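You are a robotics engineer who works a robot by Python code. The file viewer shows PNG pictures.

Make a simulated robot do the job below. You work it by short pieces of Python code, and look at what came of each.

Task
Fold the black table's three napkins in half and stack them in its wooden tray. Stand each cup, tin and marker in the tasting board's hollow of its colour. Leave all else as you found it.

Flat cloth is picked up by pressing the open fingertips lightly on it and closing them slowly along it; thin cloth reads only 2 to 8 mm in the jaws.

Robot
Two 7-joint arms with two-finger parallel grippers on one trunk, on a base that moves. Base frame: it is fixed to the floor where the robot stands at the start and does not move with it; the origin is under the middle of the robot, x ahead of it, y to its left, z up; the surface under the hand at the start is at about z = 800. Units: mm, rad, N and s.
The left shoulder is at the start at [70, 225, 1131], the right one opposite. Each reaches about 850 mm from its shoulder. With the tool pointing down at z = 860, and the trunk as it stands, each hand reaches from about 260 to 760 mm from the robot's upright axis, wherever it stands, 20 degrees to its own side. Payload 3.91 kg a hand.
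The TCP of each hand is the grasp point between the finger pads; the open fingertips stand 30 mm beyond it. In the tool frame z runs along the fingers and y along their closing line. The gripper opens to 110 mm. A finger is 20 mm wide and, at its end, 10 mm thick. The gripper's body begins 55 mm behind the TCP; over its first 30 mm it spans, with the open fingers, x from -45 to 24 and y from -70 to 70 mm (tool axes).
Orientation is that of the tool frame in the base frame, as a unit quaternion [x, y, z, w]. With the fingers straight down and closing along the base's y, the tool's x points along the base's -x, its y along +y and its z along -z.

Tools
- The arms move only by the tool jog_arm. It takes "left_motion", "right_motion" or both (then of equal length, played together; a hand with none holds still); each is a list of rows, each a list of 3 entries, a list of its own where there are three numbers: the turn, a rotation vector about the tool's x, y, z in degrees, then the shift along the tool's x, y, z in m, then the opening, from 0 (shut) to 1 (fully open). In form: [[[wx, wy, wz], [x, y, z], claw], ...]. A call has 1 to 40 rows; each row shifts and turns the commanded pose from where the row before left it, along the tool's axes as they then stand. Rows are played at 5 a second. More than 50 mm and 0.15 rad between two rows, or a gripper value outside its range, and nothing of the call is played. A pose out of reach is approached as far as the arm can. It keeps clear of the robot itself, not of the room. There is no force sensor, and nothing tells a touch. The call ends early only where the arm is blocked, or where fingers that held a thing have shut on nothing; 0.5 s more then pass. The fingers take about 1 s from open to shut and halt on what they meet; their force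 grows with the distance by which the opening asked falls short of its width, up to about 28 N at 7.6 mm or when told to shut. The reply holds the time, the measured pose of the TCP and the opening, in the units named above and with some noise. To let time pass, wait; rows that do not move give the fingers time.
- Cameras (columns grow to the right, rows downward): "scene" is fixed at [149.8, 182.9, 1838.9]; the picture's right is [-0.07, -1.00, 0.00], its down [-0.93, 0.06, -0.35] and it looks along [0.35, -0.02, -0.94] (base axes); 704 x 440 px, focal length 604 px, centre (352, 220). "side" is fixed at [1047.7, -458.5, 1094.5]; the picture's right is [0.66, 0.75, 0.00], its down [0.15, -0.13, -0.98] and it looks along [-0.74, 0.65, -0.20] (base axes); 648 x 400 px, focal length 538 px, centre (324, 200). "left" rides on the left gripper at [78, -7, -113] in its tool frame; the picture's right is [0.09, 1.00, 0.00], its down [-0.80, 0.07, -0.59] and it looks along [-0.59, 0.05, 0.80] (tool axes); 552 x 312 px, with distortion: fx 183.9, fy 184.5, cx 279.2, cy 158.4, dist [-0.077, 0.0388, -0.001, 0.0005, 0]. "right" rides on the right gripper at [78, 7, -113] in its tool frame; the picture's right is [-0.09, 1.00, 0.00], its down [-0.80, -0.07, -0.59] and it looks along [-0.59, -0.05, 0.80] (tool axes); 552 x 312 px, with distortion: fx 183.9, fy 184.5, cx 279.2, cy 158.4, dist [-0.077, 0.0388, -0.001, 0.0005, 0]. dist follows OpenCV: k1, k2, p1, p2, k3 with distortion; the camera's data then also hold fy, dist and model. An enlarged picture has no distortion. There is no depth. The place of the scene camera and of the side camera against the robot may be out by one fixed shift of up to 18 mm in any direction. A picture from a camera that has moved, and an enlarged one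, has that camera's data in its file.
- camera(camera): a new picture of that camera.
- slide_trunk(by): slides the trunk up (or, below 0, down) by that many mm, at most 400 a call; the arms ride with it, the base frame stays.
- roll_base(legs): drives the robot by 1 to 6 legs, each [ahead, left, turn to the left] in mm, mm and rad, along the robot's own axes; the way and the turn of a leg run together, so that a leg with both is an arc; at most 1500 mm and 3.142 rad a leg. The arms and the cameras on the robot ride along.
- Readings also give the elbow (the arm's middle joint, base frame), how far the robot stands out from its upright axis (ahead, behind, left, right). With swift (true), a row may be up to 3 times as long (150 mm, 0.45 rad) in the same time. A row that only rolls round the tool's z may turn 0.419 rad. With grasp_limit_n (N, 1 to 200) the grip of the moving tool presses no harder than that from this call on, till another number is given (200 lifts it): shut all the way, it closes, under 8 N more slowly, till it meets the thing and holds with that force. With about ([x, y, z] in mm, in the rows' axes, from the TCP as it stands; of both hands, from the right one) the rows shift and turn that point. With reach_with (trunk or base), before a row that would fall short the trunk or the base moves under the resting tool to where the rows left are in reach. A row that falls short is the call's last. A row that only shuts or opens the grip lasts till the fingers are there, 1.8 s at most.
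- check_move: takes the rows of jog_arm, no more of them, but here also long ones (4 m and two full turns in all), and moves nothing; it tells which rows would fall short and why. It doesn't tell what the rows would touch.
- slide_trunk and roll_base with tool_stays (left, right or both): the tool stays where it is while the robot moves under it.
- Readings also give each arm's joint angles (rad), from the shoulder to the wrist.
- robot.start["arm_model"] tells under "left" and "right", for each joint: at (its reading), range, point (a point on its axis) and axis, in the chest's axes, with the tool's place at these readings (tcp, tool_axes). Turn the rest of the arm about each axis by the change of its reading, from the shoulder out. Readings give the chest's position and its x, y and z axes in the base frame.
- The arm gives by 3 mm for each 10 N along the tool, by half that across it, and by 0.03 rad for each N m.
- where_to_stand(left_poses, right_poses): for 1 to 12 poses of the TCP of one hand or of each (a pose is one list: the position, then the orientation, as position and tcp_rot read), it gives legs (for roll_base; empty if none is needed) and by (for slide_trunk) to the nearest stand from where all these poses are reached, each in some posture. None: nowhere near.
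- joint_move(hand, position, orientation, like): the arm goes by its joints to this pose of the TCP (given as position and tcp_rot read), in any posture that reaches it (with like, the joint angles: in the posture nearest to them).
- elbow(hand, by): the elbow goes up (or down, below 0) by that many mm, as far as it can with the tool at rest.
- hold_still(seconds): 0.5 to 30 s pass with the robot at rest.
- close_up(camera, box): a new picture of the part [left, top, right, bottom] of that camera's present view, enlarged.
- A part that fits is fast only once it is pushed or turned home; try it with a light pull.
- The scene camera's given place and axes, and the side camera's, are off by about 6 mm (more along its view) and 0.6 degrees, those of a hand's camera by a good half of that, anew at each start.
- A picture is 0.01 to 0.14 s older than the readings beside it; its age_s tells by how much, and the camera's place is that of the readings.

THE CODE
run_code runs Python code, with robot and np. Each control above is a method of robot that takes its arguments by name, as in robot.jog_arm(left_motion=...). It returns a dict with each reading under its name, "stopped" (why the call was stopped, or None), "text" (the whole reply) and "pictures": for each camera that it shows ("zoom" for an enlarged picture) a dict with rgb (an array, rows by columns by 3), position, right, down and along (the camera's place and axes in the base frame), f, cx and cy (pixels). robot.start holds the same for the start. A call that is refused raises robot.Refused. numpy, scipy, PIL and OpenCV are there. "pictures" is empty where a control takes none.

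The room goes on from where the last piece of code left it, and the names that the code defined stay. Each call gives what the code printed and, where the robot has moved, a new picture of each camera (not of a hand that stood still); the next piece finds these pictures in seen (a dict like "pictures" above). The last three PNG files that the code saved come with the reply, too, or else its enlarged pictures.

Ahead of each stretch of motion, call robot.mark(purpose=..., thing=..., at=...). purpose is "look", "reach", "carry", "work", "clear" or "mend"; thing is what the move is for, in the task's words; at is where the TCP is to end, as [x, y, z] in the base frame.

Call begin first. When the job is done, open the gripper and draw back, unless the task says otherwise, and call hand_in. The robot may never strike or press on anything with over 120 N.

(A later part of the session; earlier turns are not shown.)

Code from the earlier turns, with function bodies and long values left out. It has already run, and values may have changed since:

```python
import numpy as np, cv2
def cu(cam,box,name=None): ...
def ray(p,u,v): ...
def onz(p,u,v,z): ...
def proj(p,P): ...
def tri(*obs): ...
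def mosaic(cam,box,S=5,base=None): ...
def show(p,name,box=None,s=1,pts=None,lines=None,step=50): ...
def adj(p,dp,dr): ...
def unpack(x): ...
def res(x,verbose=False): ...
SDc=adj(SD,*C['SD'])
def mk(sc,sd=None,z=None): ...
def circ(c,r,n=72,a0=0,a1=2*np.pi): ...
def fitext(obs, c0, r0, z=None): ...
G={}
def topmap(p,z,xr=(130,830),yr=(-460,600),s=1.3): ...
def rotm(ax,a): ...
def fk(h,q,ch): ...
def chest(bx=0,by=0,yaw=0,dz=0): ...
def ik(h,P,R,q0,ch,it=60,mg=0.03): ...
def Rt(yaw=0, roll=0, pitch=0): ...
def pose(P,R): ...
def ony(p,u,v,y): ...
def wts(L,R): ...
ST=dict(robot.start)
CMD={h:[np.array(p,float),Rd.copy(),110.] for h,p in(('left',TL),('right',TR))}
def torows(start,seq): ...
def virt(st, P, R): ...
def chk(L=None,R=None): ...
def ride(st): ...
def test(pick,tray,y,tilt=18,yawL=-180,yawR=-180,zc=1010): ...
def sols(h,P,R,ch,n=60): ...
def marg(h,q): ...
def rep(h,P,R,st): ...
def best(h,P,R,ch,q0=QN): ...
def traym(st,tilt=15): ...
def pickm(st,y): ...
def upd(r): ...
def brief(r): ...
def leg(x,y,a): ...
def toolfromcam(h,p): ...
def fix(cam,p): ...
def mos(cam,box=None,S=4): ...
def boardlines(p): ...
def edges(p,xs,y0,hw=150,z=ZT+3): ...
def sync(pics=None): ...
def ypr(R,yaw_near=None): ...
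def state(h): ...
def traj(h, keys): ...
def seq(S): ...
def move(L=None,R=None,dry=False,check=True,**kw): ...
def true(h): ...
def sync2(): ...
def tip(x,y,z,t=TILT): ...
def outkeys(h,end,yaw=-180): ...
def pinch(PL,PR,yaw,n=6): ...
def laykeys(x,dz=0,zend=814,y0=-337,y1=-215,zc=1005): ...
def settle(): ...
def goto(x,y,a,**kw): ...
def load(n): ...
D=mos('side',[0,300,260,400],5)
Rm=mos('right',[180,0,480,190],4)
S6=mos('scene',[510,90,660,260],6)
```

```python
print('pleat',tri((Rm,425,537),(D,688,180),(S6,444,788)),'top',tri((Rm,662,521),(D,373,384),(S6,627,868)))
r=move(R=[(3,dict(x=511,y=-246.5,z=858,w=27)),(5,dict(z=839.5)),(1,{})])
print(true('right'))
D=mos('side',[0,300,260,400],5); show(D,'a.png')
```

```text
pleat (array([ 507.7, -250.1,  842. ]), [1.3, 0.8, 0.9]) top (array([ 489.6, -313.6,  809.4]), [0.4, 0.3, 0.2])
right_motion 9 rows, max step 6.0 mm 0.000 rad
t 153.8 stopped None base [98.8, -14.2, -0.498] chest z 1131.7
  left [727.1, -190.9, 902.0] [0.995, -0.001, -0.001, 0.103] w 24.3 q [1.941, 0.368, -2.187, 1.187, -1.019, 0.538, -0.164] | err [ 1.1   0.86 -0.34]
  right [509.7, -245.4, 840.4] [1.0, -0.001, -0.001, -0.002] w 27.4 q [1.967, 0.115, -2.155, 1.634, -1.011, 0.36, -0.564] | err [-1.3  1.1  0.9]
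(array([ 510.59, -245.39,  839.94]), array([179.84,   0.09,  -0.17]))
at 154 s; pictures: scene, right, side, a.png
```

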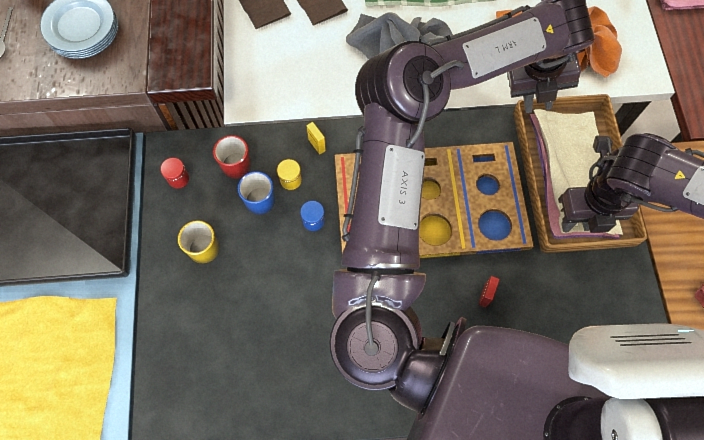

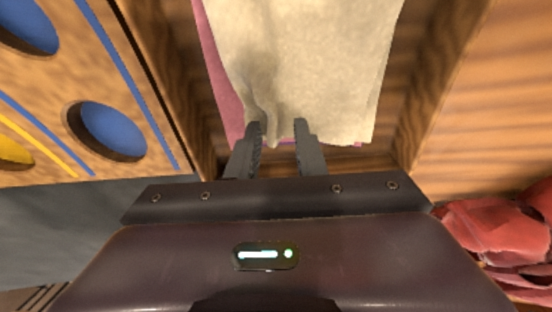

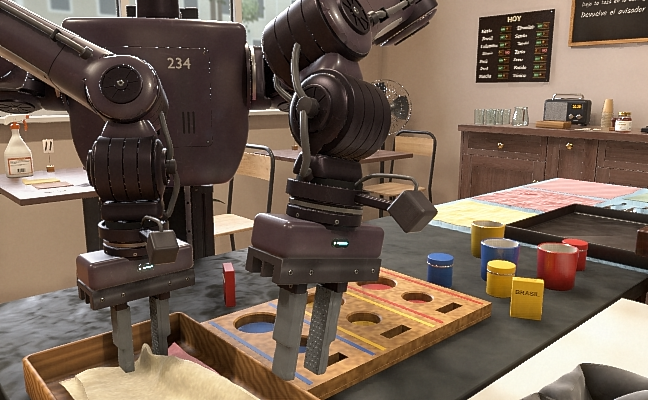

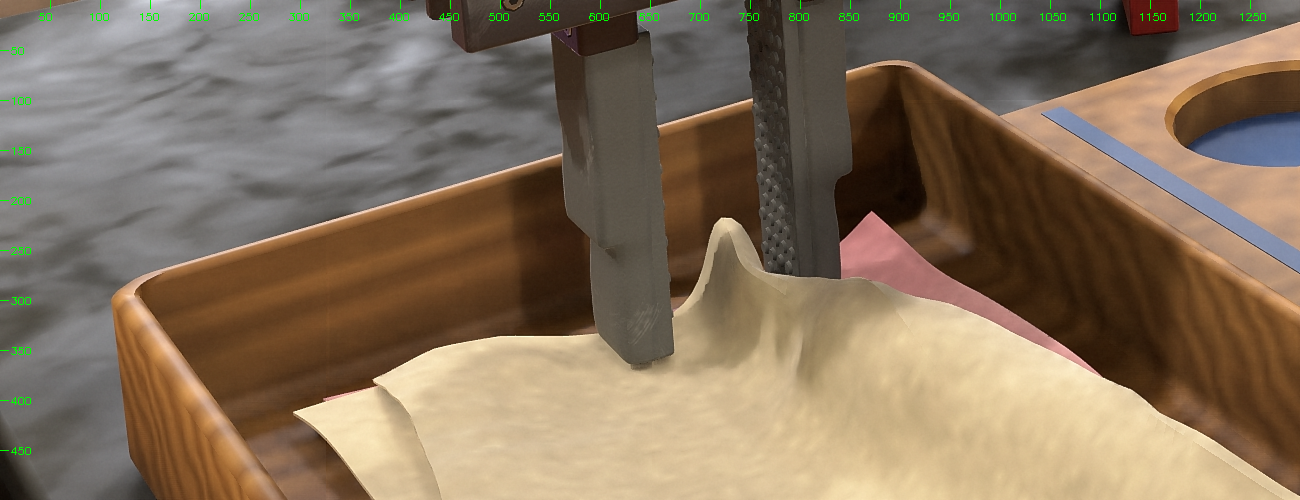

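```python
r=move(R=[(3,dict(z=836.5))])
print(true('right'))
```

```text
right_motion 3 rows, max step 1.4 mm 0.000 rad
t 154.6 stopped None base [98.8, -14.2, -0.498] chest z 1131.7
  left [726.9, -190.9, 902.2] [0.995, -0.001, -0.001, 0.103] w 24.3 q [1.941, 0.367, -2.189, 1.187, -1.018, 0.538, -0.164] | err [ 0.9   0.86 -0.14]
  right [509.8, -245.3, 839.4] [1.0, -0.002, -0.001, -0.002] w 27.4 q [1.963, 0.112, -2.155, 1.63, -1.009, 0.358, -0.564] | err [-1.2  1.2  2.9]
(array([ 510.87, -245.55,  838.68]), array([179.84,   0.06,  -0.13]))
at 155 s; pictures: scene, side
```

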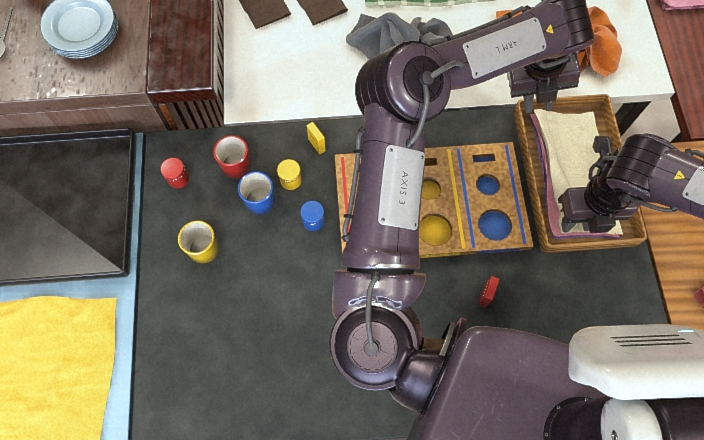

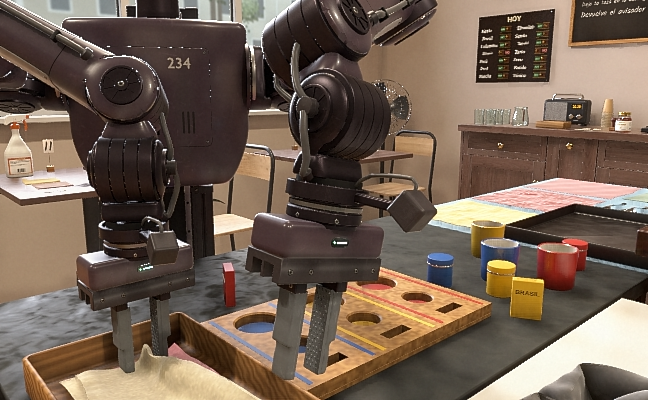

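```python
S=np.repeat(state('right')[None],9,0)
S[:,2]=837.2
S[:,6]=[30.5,34,37.5,41,44.5,44.5,44.5,44.5,44.5]
S[:,1]=-246.5-np.array([0,1.75,3.5,5.25,7,8.75,8.75,8.75,8.75])
r=move(R=S)
print(true('right'))
D=mos('side',[0,300,260,400],5); show(D,'a.png')
Rm=mos('right',[180,0,480,190],4); show(Rm,'b.png'); S6=mos('scene',[510,90,660,260],6); show(S6,'c.png')
```

```text
right_motion 9 rows, max step 1.8 mm 0.000 rad
t 156.5 stopped None base [98.8, -14.1, -0.498] chest z 1131.6
  left [727.1, -190.7, 902.1] [0.995, 0.0, -0.001, 0.103] w 24.3 q [1.941, 0.367, -2.189, 1.185, -1.018, 0.539, -0.164] | err [ 1.1   1.06 -0.24]
  right [510.4, -253.3, 839.4] [1.0, 0.0, 0.0, -0.001] w 44.7 q [1.965, 0.127, -2.166, 1.628, -1.007, 0.358, -0.583] | err [-0.6   1.95  2.2 ]
(array([ 511.4 , -253.42,  838.87]), array([179.94,   0.  ,  -0.05]))
at 157 s; pictures: scene, right, side, a.png, b.png, c.png
```

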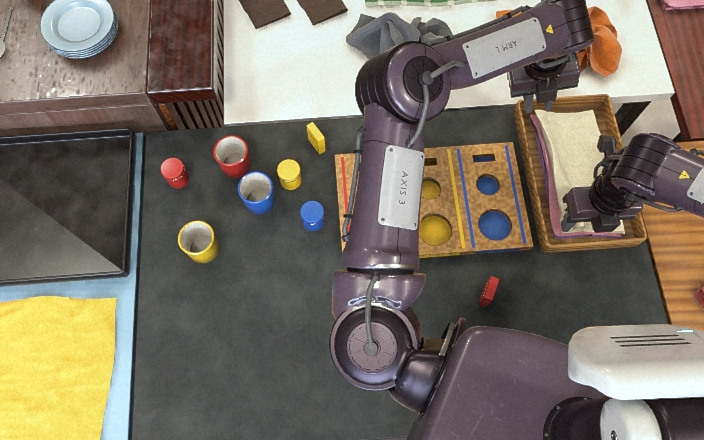

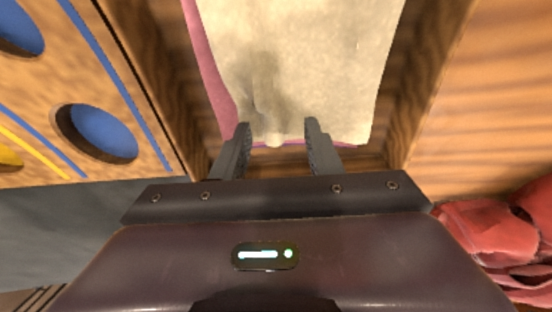

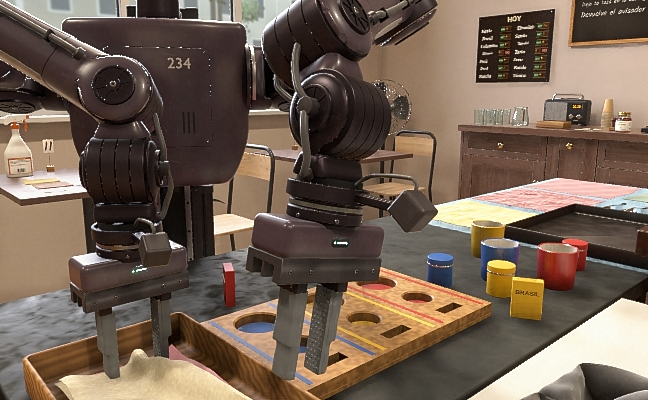

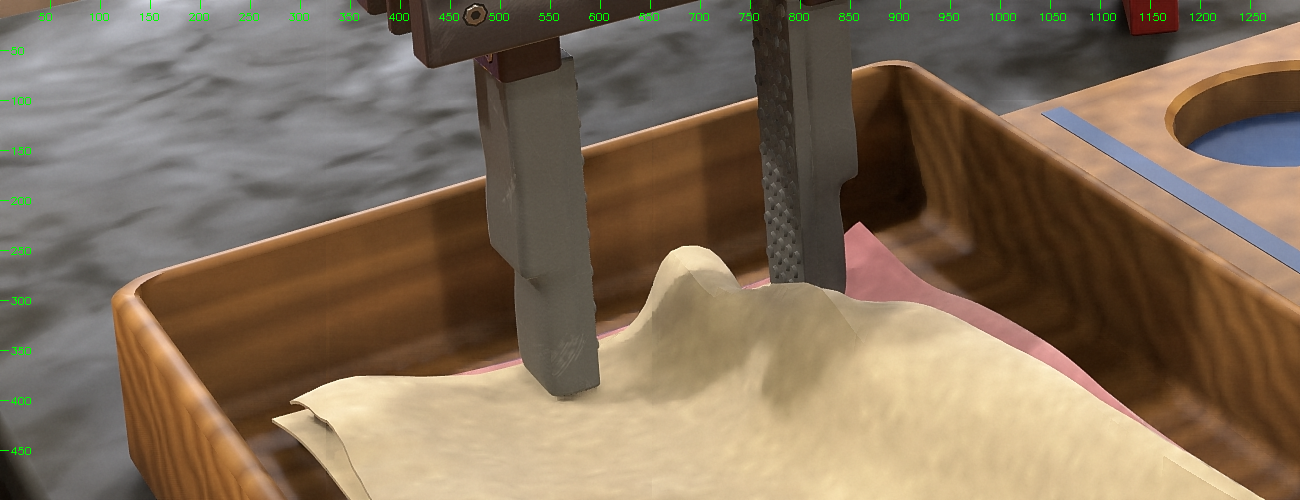

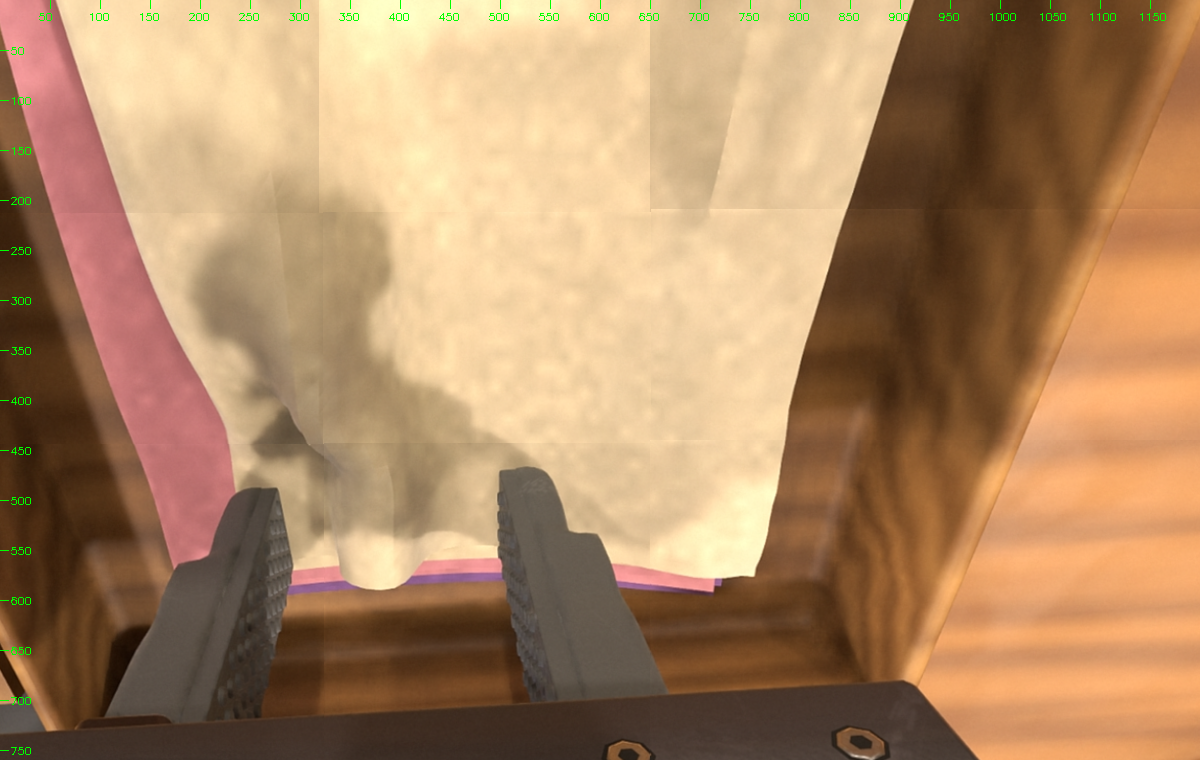

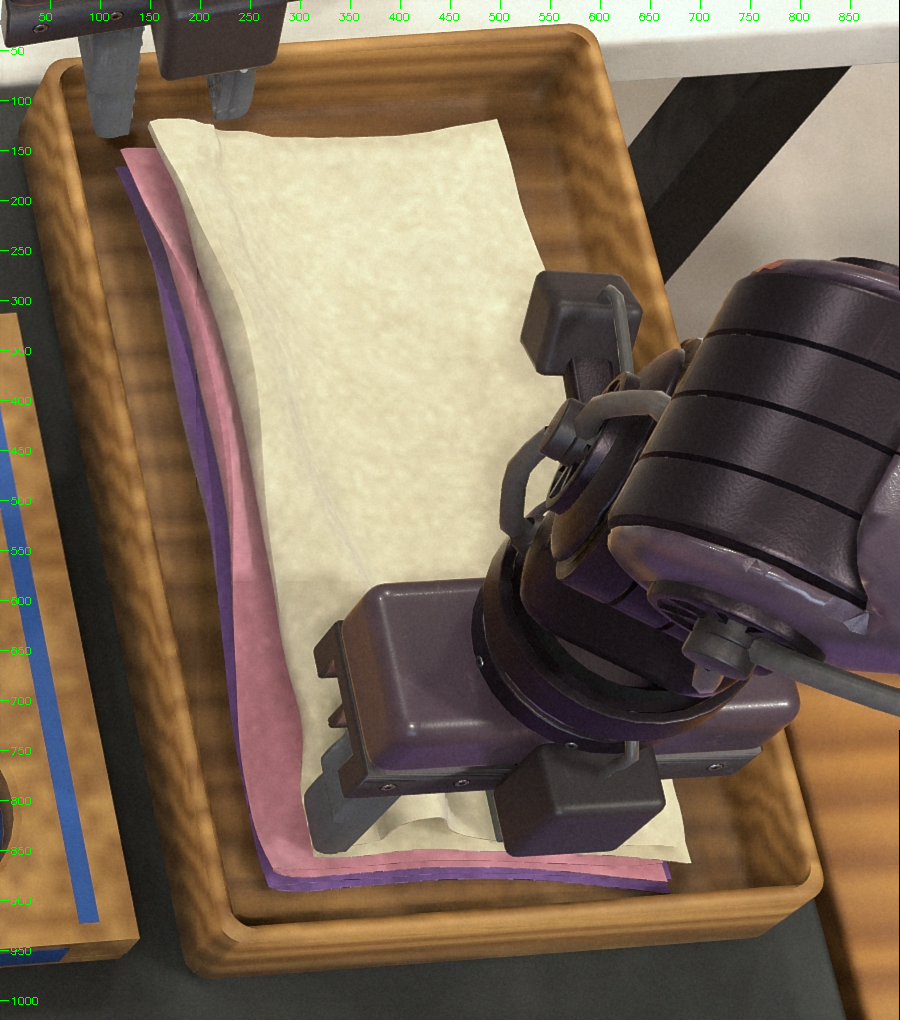

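```python
robot.mark(purpose='clear',thing='cream napkin',at=[511,-255,875])
r=move(R=[(5,dict(z=875))])
D=mos('side',[0,300,260,400],5); show(D,'a.png')
Rm=mos('right',[180,0,480,190],4); show(Rm,'b.png'); S6=mos('scene',[510,90,660,260],6); show(S6,'c.png')
```

```text
right_motion 5 rows, max step 11.2 mm 0.000 rad
t 158.0 stopped None base [98.8, -14.2, -0.498] chest z 1130.0
  left [727.3, -191.0, 902.0] [0.995, 0.0, -0.001, 0.103] w 24.3 q [1.944, 0.367, -2.187, 1.187, -1.021, 0.541, -0.164] | err [ 1.3   0.76 -0.34]
  right [510.0, -255.0, 875.5] [1.0, -0.001, 0.0, 0.0] w 44.9 q [2.054, 0.145, -2.143, 1.66, -1.033, 0.429, -0.576] | err [-1.    0.25  0.5 ]
at 158 s; pictures: scene, right, side, a.png, b.png, c.png
```

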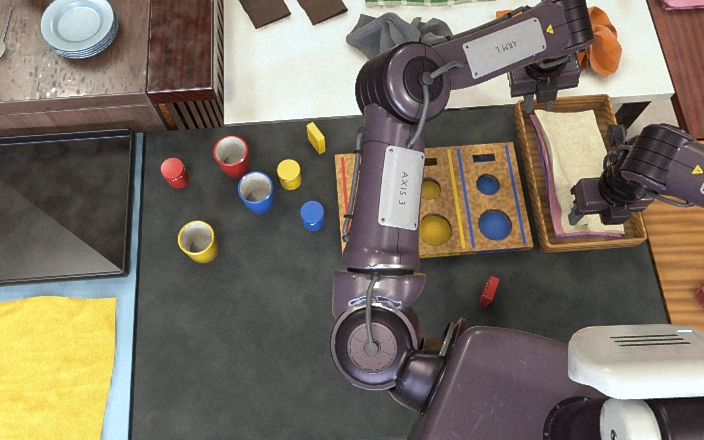

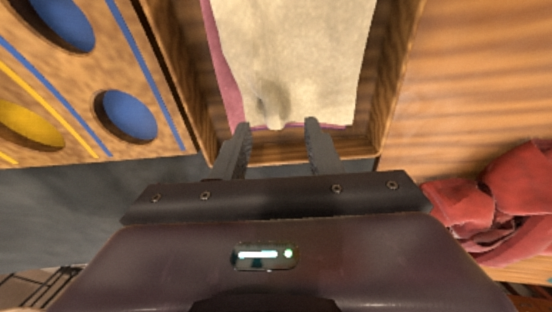

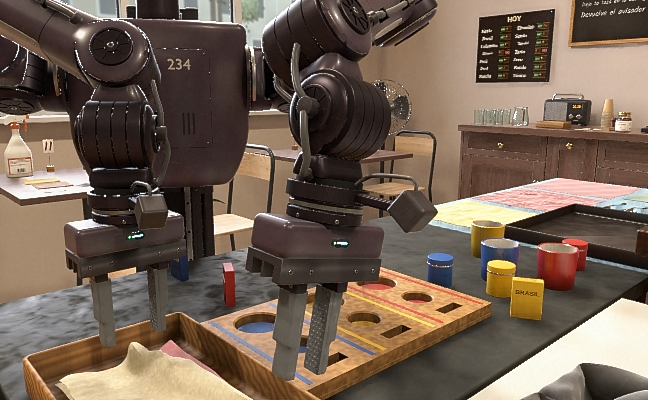

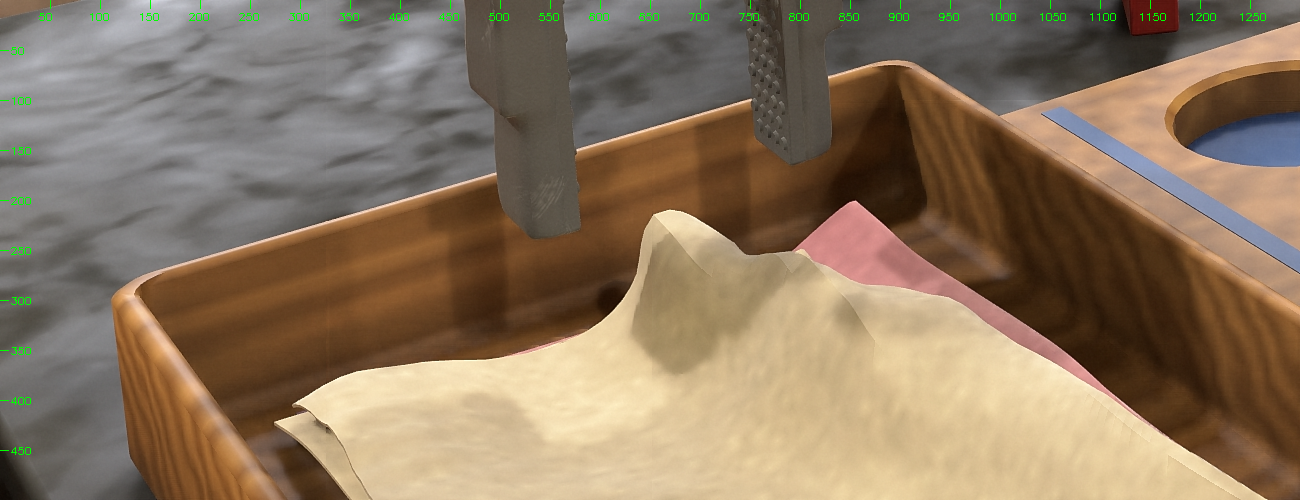

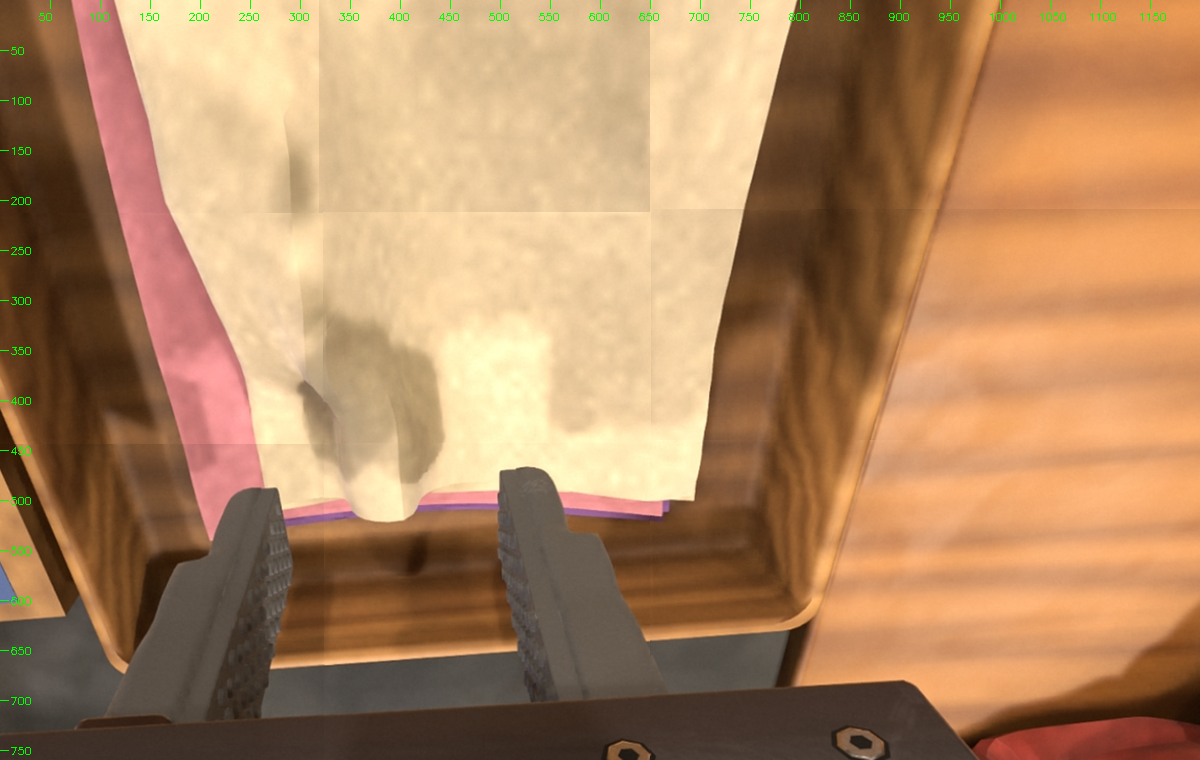

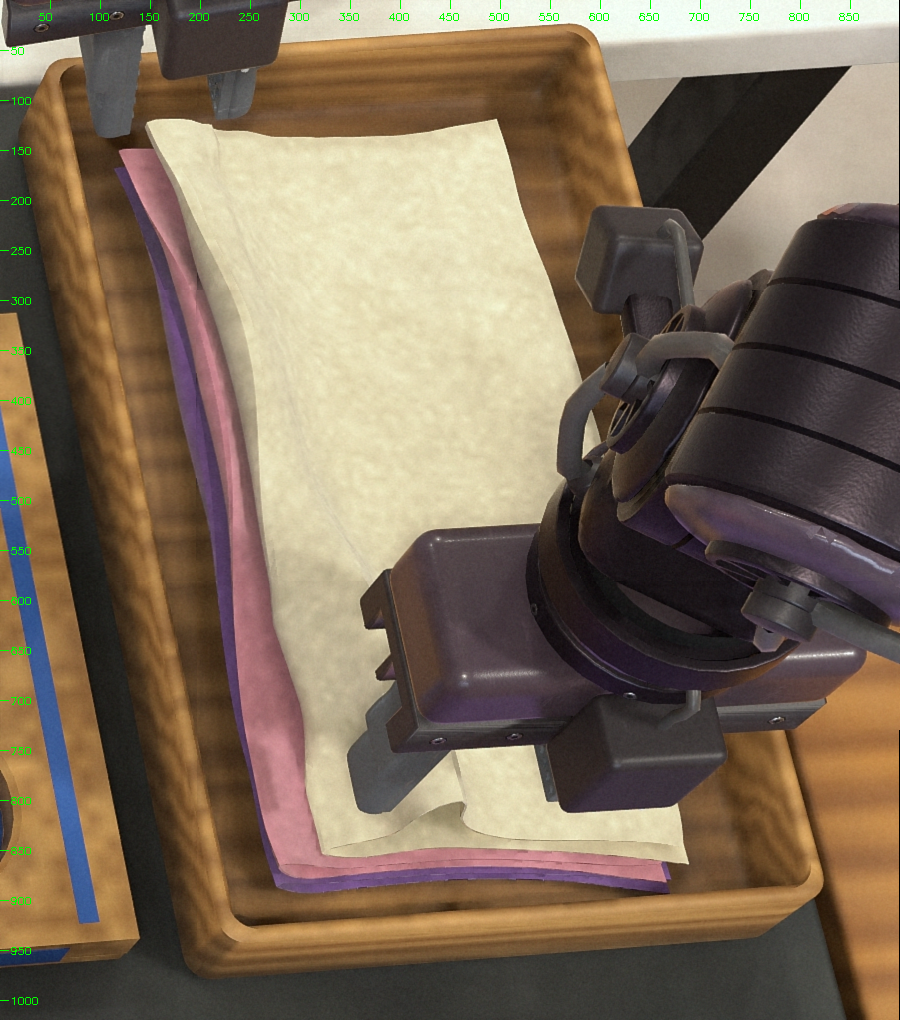

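```python
rho=np.radians(8); zt=np.array([0,np.sin(rho),-np.cos(rho)]); uu=np.array([0,np.cos(rho),np.sin(rho)])
def tcp_pin(w,z=806.5): return np.array([512,-306,z])+(w/2+10)*uu-30*zt
robot.mark(purpose='mend',thing='cream napkin',at=[float(v) for v in tcp_pin(74)])
A=traj('right',[(5,dict(p=tcp_pin(14,832),roll=8,w=14)),(5,dict(p=tcp_pin(14))),(1,{})])
ws=np.r_[np.linspace(14,74,13)[1:],74,74,74]; wl=np.r_[14,ws[:-1]]
B=np.array([[*tcp_pin(b),-180,8,A[-1,5],a] for a,b in zip(ws,wl)])
r=move(R=np.r_[A,B])
print(true('right'))
D=mos('side',[0,300,260,400],5); show(D,'a.png')
Rm=mos('right',[180,0,480,190],4); show(Rm,'b.png'); S6=mos('scene',[510,90,660,260],6); show(S6,'c.png')
```

```text
right_motion 26 rows, max step 11.6 mm 0.041 rad
t 163.4 stopped None base [98.8, -14.2, -0.498] chest z 1130.0
  left [726.9, -191.2, 902.1] [0.995, -0.001, -0.001, 0.103] w 24.3 q [1.944, 0.367, -2.187, 1.187, -1.021, 0.541, -0.164] | err [ 0.9   0.56 -0.24]
  right [510.8, -264.3, 845.3] [0.998, -0.002, 0.003, -0.069] w 74.1 q [1.955, 0.244, -2.155, 1.641, -0.941, 0.417, -0.649] | err [-1.2  -0.67  2.55]
(array([ 511.83, -264.45,  844.69]), array([179.7 ,   7.75,   0.25]))
at 163 s; pictures: scene, right, side, a.png, b.png, c.png
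```

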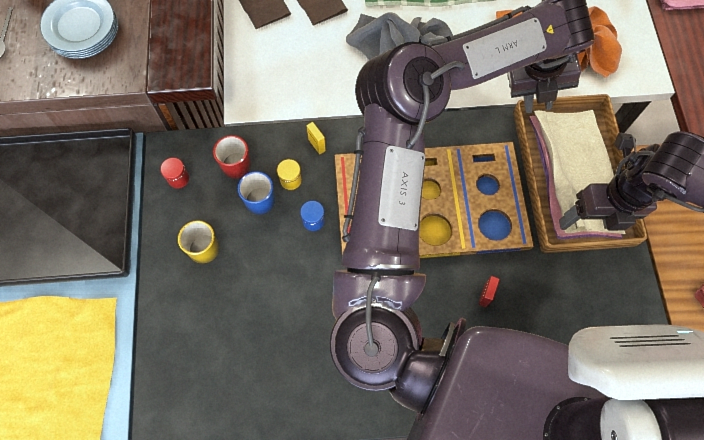

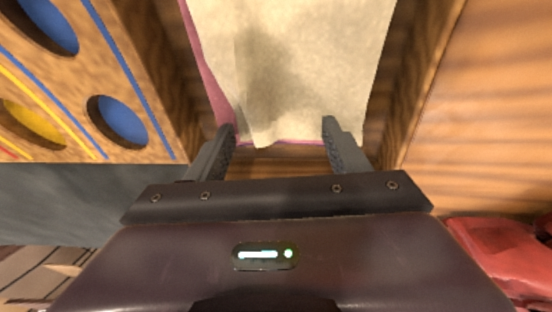

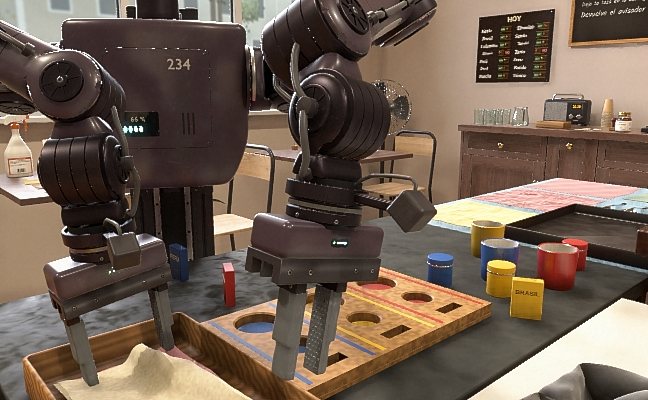

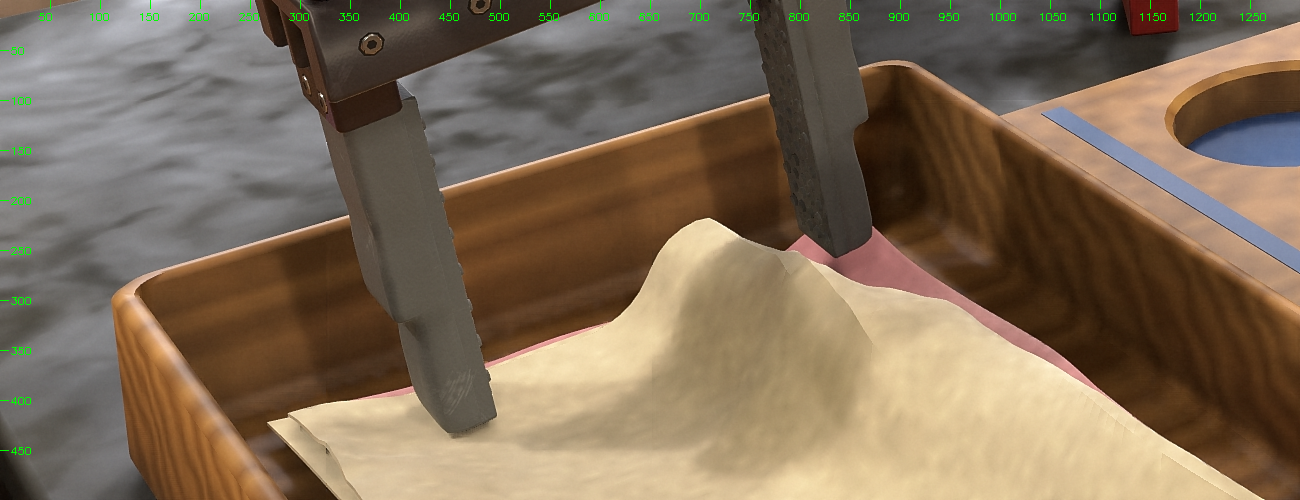

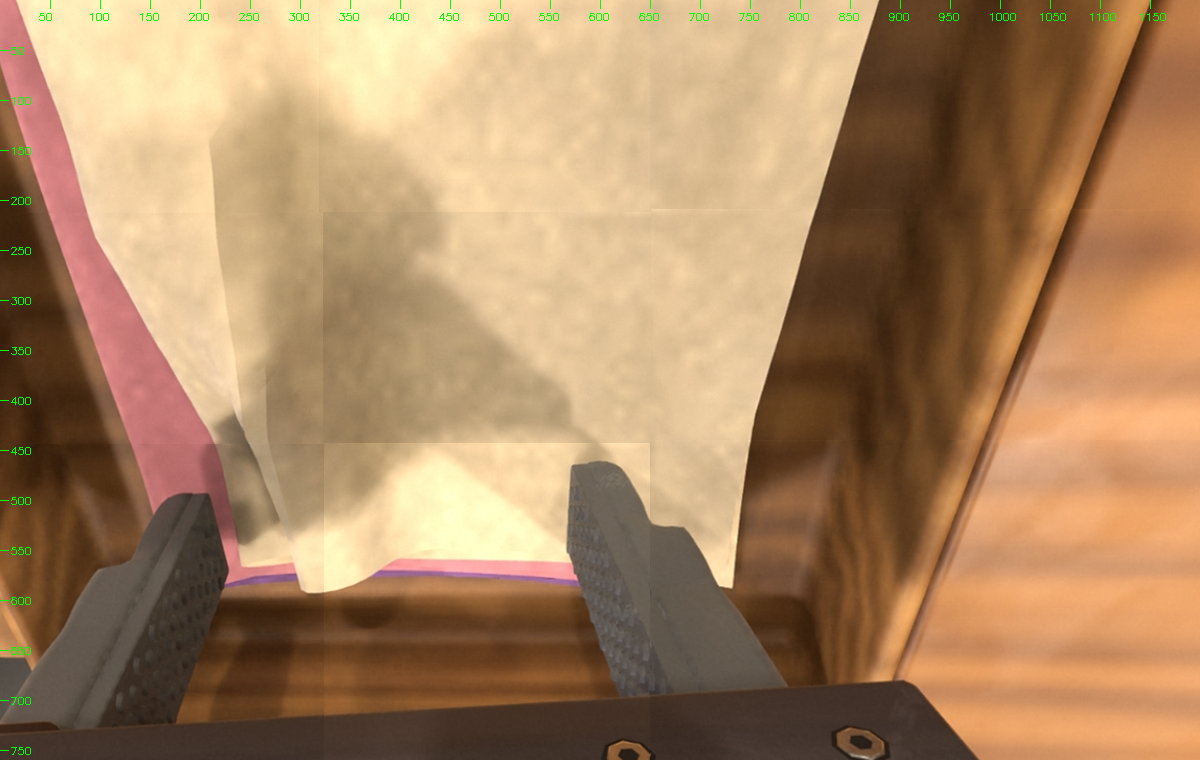

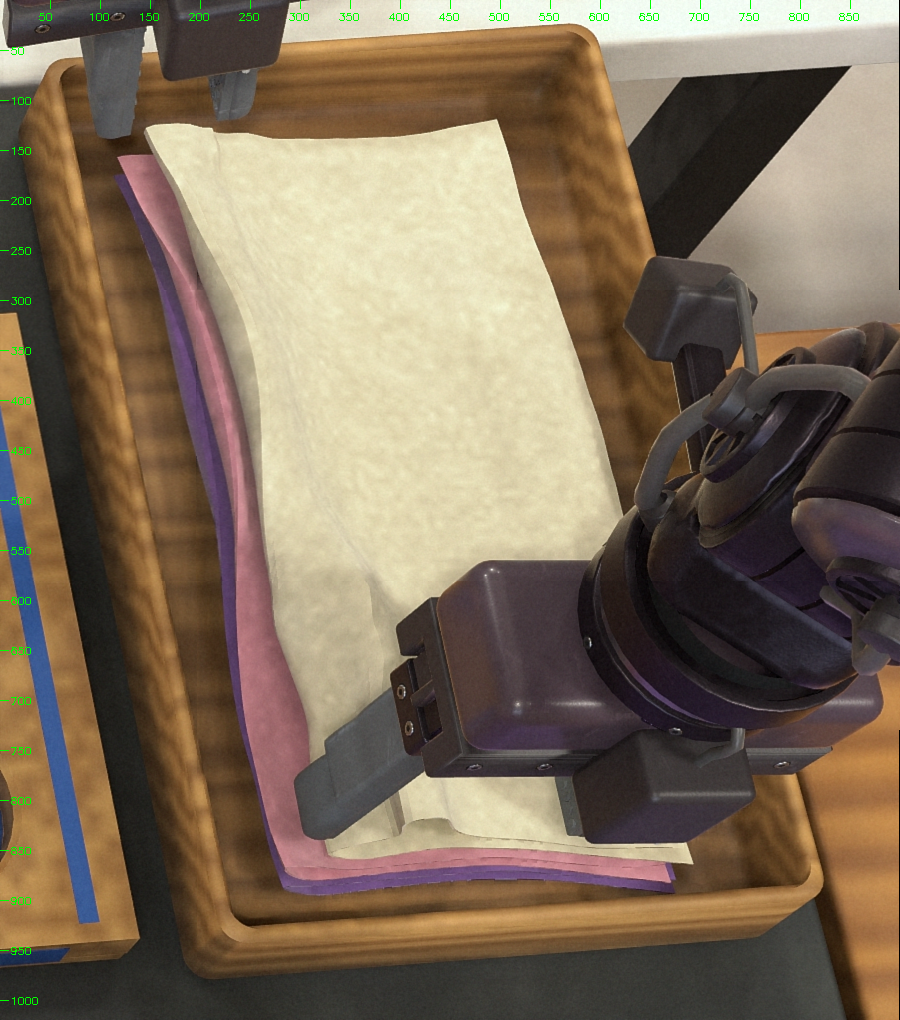

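```python
print('ruck',tri((D,708,218),(Rm,303,591)),'corners',tri((Rm,732,587),(D,268,423),(S6,693,864)))
for z in(803,805,807):
    q=proj(SDc,circ([519.4,-98.2,z],30,360)); q2=proj(SDc,circ([599.5,-97.1,z],21.2,360)); q3=proj(SDc,circ([517.8,12,z],30,360)); print(z,q[:,1].min(),q2[:,1].min(),q3[:,1].min())
col=SDc['rgb'].astype(int)
for u,v0,v1 in((1040,500,560),(1197,600,650)):
    c=col[v0:v1,u]; print(u,v0+np.argmax(c[:,2]>c[:,0]))
def m2(st):
    ch=chest(*st)
    a=[best('right',P,Rt(y),ch)[1] for P,y in(([249,-74,860],-181),([249,-74,950],-181),([654,-96,950],-89),([654,-96,865],-89))]
    b=[best('left',P,Rt(y),ch)[1] for P,y in(([395,-66,860],-205.6),([395,-66,860],-25.6),([651,124,950],-269),([651,124,950],-89),([651,124,865],-89))]
    c=[best('right',P,Rt(y),ch)[1] for P,y in(([395,-66,860],-25.6),([651,124,950],-89),([651,124,865],-89))]
    return np.array(a),np.array(b),np.array(c)
for st in((0,0,0,0),(0,60,0,0),(10,100,0,0),(0,100,.2,0),(20,140,0,0),(20,140,.2,0)):
    print(st,*m2(st))
```

```text
ruck (array([ 503.8, -243.8,  830.6]), [0.7, 0.7]) corners (array([ 490.1, -334.4,  808.3]), [0.6, 0.4, 0.4])
803 534.6449628841712 630.5830243087048 450.507625033473
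805 529.0479476006733 624.4674527884431 445.3797644197833
807 523.4447758736552 618.3444608751561 440.2467788080968
1040 529
1197 625
(0, 0, 0, 0) [0.05 0.   0.07 0.21] [0.37 0.22 0.15 0.15 0.24] [ 0.37 -0.18 -0.19]
(0, 60, 0, 0) [-0.05 -0.09  0.15  0.25] [0.21 0.21 0.01 0.   0.14] [ 0.25 -0.1  -0.09]
(10, 100, 0, 0) [-0.11 -0.16  0.18  0.27] [0.09 0.09 0.   0.   0.1 ] [ 0.16 -0.04 -0.03]
(0, 100, 0.2, 0) [-0.21 -0.26  0.18  0.27] [-0.11 -0.11 -0.14 -0.14 -0.14] [0.13 0.18 0.26]
(20, 140, 0, 0) [-0.16 -0.21  0.19  0.27] [-0.03 -0.03 -0.01 -0.01  0.02] [0.06 0.1  0.16]
(20, 140, 0.2, 0) [-0.27 -0.33  0.16  0.26] [-0.2  -0.2  -0.16 -0.16 -0.21] [0.01 0.25 0.31]
at 163 s; pictures: none, as the robot has not moved
```

```python
ST['robot x, y, heading']=[99.,-14.,-.5]
A_=(-50,0,0,0); B_=(100,0,0,0)
for ys,yr in((-89.1,-25.6),(-269.1,-205.6)):
    R=[(CMD['right'][0]+[0,0,70],Rt(-180,4),60)]
    for st,P,y in((A_,[249,-74,925],-181),(A_,[249,-74,860],-181),(A_,[249,-74,920],-181),(B_,[654,-96,920],ys),(B_,[654,-96,865],ys),(B_,[654,-96,920],ys),(B_,[395,-66,920],yr),(B_,[395,-66,860],yr),(B_,[395,-66,920],yr),(B_,[651,124,920],ys),(B_,[651,124,865],ys),(B_,[651,124,930],ys),(B_,[480,-250,950],ys)):
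        R.append((*virt(st,P,Rt(y)),30))
    L=[(*virt(B_,[602,328,925],Rt(-180)),80)]*len(R)
    print(ys,chk(L,R))
HOLE=dict(rcup=[516.3,122.2],ycup=[517.8,12.0],bcup=[519.4,-98.2],rtin=[596.4,123.4],ytin=[597.9,13.3],btin=[599.5,-97.1],rm=[650.8,124.2],ym=[652.3,14.1],bm=[653.9,-96.3])
L=[]
for k in('bcup','btin','ytin','rtin','rcup','ycup'):
    a=G[k][0]; b=HOLE[k]
    for P in([a[0],a[1],940],[a[0],a[1],852],[a[0],a[1],945],[b[0],b[1],945],[b[0],b[1],856],[b[0],b[1],930]): L.append((*virt(B_,P,Rt(-180)),60))
R=[(*virt(B_,[450,-300,950],Rt(-180)),30)]*len(L)
print(chk(L,R))
L=[(*virt(B_,P,Rt(y)),30) for P,y in(([602,328,925],-180),([711.6,217.4,920],-149),([711.6,217.4,860],-149),([711.6,217.4,930],-149),([652,14,930],-89),([652,14,865],-89))]
print(chk(L,R[:len(L)]))
```

```text
-89.1 right hand would fall short: row 11, 12, 13 (row 11: the arm would meet the robot's body; short by 21.0 mm and 0.07 rad; another posture of the arm reaches the last pose; with reach_with the robot looks for a place from which the rows are in reach)
-269.1 right hand would fall short: row 11, 12, 13 (row 11: the arm would meet the robot's body; short by 19.0 mm and 0.07 rad; another posture of the arm reaches the last pose; with reach_with the robot looks for a place from which the rows are in reach)
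REFUSED row 22 goes too far
every row is in reach
at 163 s; pictures: scene, side
```

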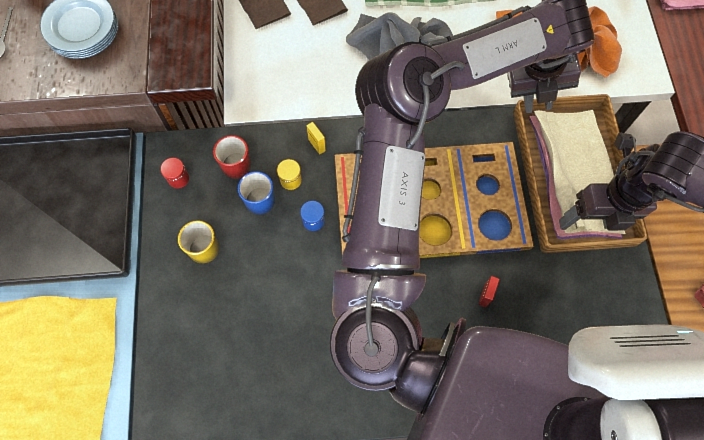

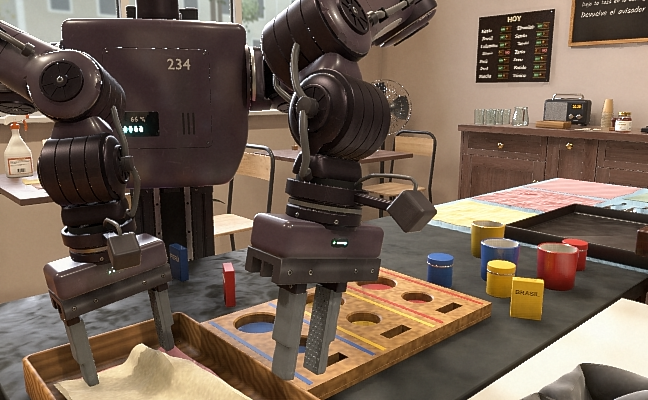

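```python
for B_ in((100,0,0,0),(100,60,0,0),(100,40,.1,0)):
    R=[(CMD['right'][0]+[0,0,70],Rt(-180,4),60)]; ys,yr=-89.1,-25.6
    for st,P,y in((A_,[249,-74,925],-181),(A_,[249,-74,860],-181),(A_,[249,-74,920],-181),(B_,[654,-96,920],ys),(B_,[654,-96,865],ys),(B_,[654,-96,920],ys),(B_,[395,-66,920],yr),(B_,[395,-66,860],yr),(B_,[395,-66,920],yr),(B_,[651,124,920],ys),(B_,[651,124,865],ys),(B_,[651,124,930],ys),(B_,[480,-250,950],ys)):
        R.append((*virt(st,P,Rt(y)),30))
    L=[(*virt(B_,[602,328,925],Rt(-180)),80)]*len(R)
    print(B_,'right',chk(L,R)[:200])
    for ks in(('bcup','btin','ytin'),('rtin','rcup','ycup')):
        L=[]
        for k in ks:
            a=G[k][0]; b=HOLE[k]
            for P in([a[0],a[1],940],[a[0],a[1],852],[a[0],a[1],945],[b[0],b[1],945],[b[0],b[1],856],[b[0],b[1],930]): L.append((*virt(B_,P,Rt(-180)),60))
        R=[(*virt(B_,[450,-320,950],Rt(-180)),30)]*len(L)
        print('   ',ks,chk(L,R)[:200])
    L=[(*virt(B_,P,Rt(y)),30) for P,y in(([500,100,925],-190),([395,-66,920],-205.6),([395,-66,860],-205.6),([395,-66,920],-205.6),([651,124,920],-269),([651,124,865],-269))]
    print('    left red',chk(L,R[:len(L)])[:200])
```

```text
(100, 0, 0, 0) right right hand would fall short: row 11, 12, 13 (row 11: the arm would meet the robot's body; short by 21.0 mm and 0.07 rad; another posture of the arm reaches the last pose; with reach_with the robot loo
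    ('bcup', 'btin', 'ytin') right hand would fall short: row 1, 2, 3, 4, 5, 6, 7, 8, 9, 10, 11, 12, 13, 14, 15, 16, 17, 18 (row 1: joint 3, 5 at its end (1 is at the shoulder); short by 10.0 mm and 0.017 rad; another posture of 
    ('rtin', 'rcup', 'ycup') left hand would fall short: row 13, 15 (row 13: joint 3, 5 at its end (1 is at the shoulder); short by 42.0 mm and 0.0 rad; the last pose is in reach with the trunk moved by -250.0 mm; with reach_with
    left red right hand would fall short: row 1, 2, 3, 4, 5, 6 (row 1: joint 3, 5 at its end (1 is at the shoulder); short by 10.0 mm and 0.017 rad; another posture of the arm reaches the last pose; with reach_wit
(100, 60, 0, 0) right every row is in reach
    ('bcup', 'btin', 'ytin') left hand would fall short: row 10, 11, 12 (row 10: the arm would meet the robot's body; short by 24.0 mm and 0.0 rad; the last pose is in reach with the trunk moved by -300.0 mm; with reach_with the 
    ('rtin', 'rcup', 'ycup') right hand would fall short: row 1, 2, 3, 4, 5, 6, 7, 8, 9, 10, 11, 12, 13, 14, 15, 16, 17, 18 (row 1: joint 3, 5 at its end (1 is at the shoulder); short by 55.0 mm and 0.07 rad; another posture of t
    left red right hand would fall short: row 1, 2, 3, 4, 5, 6 (row 1: joint 3, 5 at its end (1 is at the shoulder); short by 55.0 mm and 0.07 rad; another posture of the arm reaches the last pose; with reach_with
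(100, 40, 0.1, 0) right right hand would fall short: row 8, 9, 10, 14 (row 8: joint 4, 5 at its end (1 is at the shoulder); short by 8.0 mm and 0.035 rad; another posture of the arm reaches the last pose; with reach_with the
    ('bcup', 'btin', 'ytin') left hand would fall short: row 4, 5, 6, 10, 11, 12 (row 4: the arm would meet the robot's body; short by 12.0 mm and 0.0 rad; the last pose is in reach with the trunk moved by -300.0 mm; with reach_w
    ('rtin', 'rcup', 'ycup') right hand would fall short: row 1, 2, 3, 4, 5, 6, 7, 8, 9, 10, 11, 12, 13, 14, 15, 16, 17, 18 (row 1: joint 3, 5 at its end (1 is at the shoulder); short by 90.0 mm and 0.14 rad; another posture of t
    left red right hand would fall short: row 1, 2, 3, 4, 5, 6 (row 1: joint 3, 5 at its end (1 is at the shoulder); short by 90.0 mm and 0.14 rad; another posture of the arm reaches the last pose; with reach_with
at 163 s; pictures: scene, side
```

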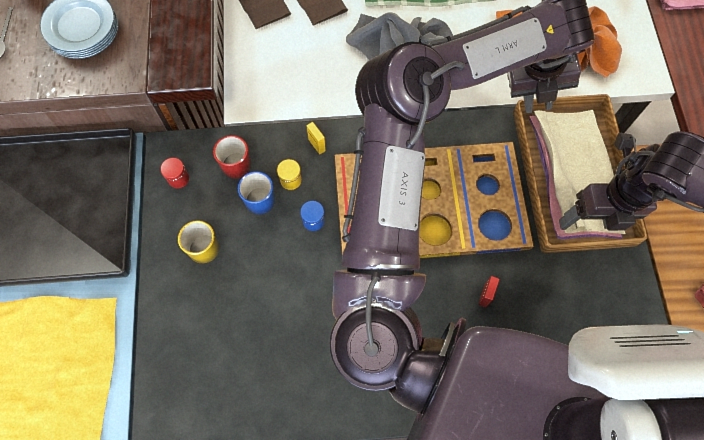

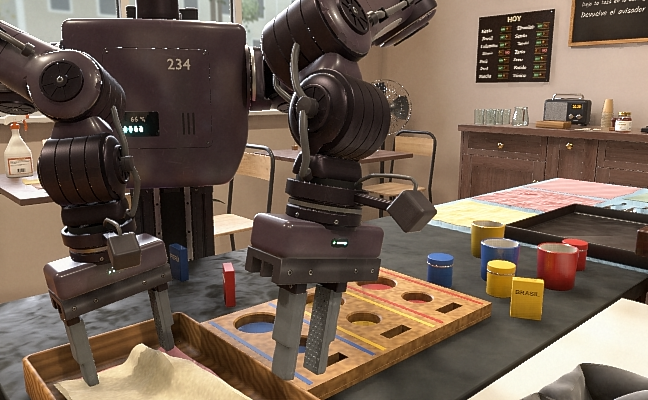

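```python
import re
def short(t,h):
    m=re.search(h+r' hand would fall short: row ([\d, ]+) \(([^;]*);[^;]*',t); return m.group(0)[len(h)+24:][:110] if m else 'ok'
def lefttest(B_,z=920):
    out=[]
    for ks in(('btin','bcup','ycup'),('ytin','rcup','rtin')):
        L=[]
        for k in ks:
            a=G[k][0]; b=HOLE[k]
            for P in([a[0],a[1],z],[a[0],a[1],852],[a[0],a[1],z],[b[0],b[1],z],[b[0],b[1],856],[b[0],b[1],z]): L.append((*virt(B_,P,Rt(-180)),60))
        R=[(*virt((0,0,0,0),[380,-230,930],Rt(-180)),30)]*len(L)
        out.append(short(chk(L,R),'left'))
    L=[(*virt(B_,P,Rt(y)),30) for P,y in(([500,100,925],-190),([395,-66,920],-205.6),([395,-66,860],-205.6),([395,-66,900],-205.6),([651,124,900],-269),([651,124,865],-269),([711.6,217.4,920],-149),([711.6,217.4,860],-149),([652,14,900],-89),([652,14,865],-89))]
    R=[(*virt((0,0,0,0),[400,-260,930],Rt(-180)),30)]*len(L)
    out.append(short(chk(L,R),'left')); return out
for B_ in((100,0,0,0),(60,0,0,0),(60,20,0,0),(80,20,0,0),(60,0,0,-50),(60,40,-.1,0),(80,60,-.15,0)):
    print(B_,lefttest(B_))
```

```text
(100, 0, 0, 0) ['row 13, 15 (row 13: joint 3, 5 at its end (1 is at the shoulder); short by 22.0 mm and 0.0 rad', 'ok', 'ok']
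(60, 0, 0, 0) ['ok', 'ok', 'ok']
(60, 20, 0, 0) ["row 4, 5, 6 (row 4: the arm would meet the robot's body; short by 10.0 mm and 0.0 rad", 'ok', 'ok']
(80, 20, 0, 0) ['ok', 'ok', 'ok']
(60, 0, 0, -50) ['row 13, 15 (row 13: joint 3, 5 at its end (1 is at the shoulder); short by 8.0 mm and 0.0 rad', 'ok', 'ok']
(60, 40, -0.1, 0) ['row 13, 15 (row 13: joint 3, 5 at its end (1 is at the shoulder); short by 23.0 mm and 0.0 rad', 'ok', 'ok']
(80, 60, -0.15, 0) ['row 13, 14, 15, 16 (row 13: joint 3, 5 at its end (1 is at the shoulder); short by 71.0 mm and 0.0 rad', 'ok', 'ok']
at 163 s; pictures: scene, side
```

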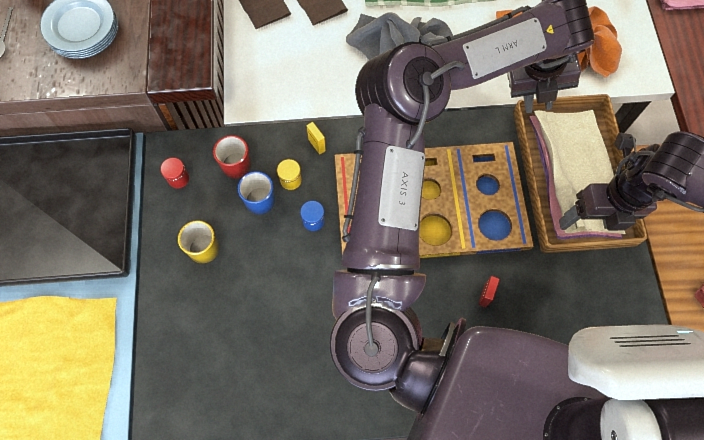

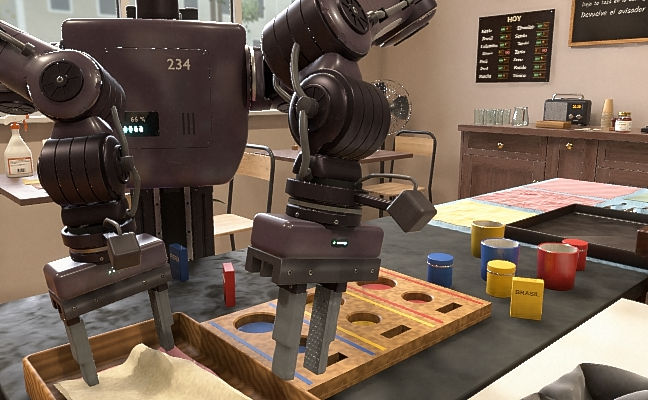

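```python
def rel(P,yaw,st):
    # where a hand must be now so that it is at P, yaw once the base stands at st
    x,y,a=ST['robot x, y, heading']; Q=rotm([0,0,1],a-st[2])@(np.array(P,float)-[st[0],st[1],0])+[x,y,0]
    return dict(p=Q,yaw=yaw+np.degrees(a-st[2]),roll=0,pitch=0)
A_=(-50,0,0); B_=(70,0,0)
kr=rel([249,-74,925],-180.8,A_); kl=rel([500,130,925],-200,B_); print(kr,kl)
robot.mark(purpose='clear',thing='napkins',at=[float(v) for v in kr['p']])
sr=state('right')
r=move(R=[(4,dict(y=sr[1]-3,z=882)),(3,dict(x=490,y=-262,z=912,roll=5,yaw=-184,w=62)),(9,dict(w=32,**kr))],
       L=[(4,dict(x=712,y=-184,z=914,roll=-10,yaw=-184)),(12,dict(w=32,**kl))])
```

```text
{'p': array([ 325.92, -222.29,  925.  ]), 'yaw': np.float64(-209.44788975654117), 'roll': 0, 'pitch': 0} {'p': array([ 538.69, -106.07,  925.  ]), 'yaw': np.float64(-228.64788975654116), 'roll': 0, 'pitch': 0}
left_motion 16 rows, max step 22.4 mm 0.094 rad
right_motion 16 rows, max step 25.7 mm 0.068 rad
t 167.8 stopped None base [98.8, -14.2, -0.498] chest z 1130.9
  left [539.7, -105.0, 924.6] [0.911, -0.413, -0.001, 0.0] w 32.2 q [2.241, 0.552, -2.166, 2.023, -1.14, 0.412, -0.531] | err [ 1.01  1.07 -0.4 ]
  right [325.1, -221.3, 925.3] [0.967, -0.253, 0.001, -0.001] w 33.0 q [2.19, 0.492, -1.88, 2.403, -1.164, 0.358, 0.34] | err [-0.82  0.99  0.3 ]
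at 168 s; pictures: scene, right, left, side
```

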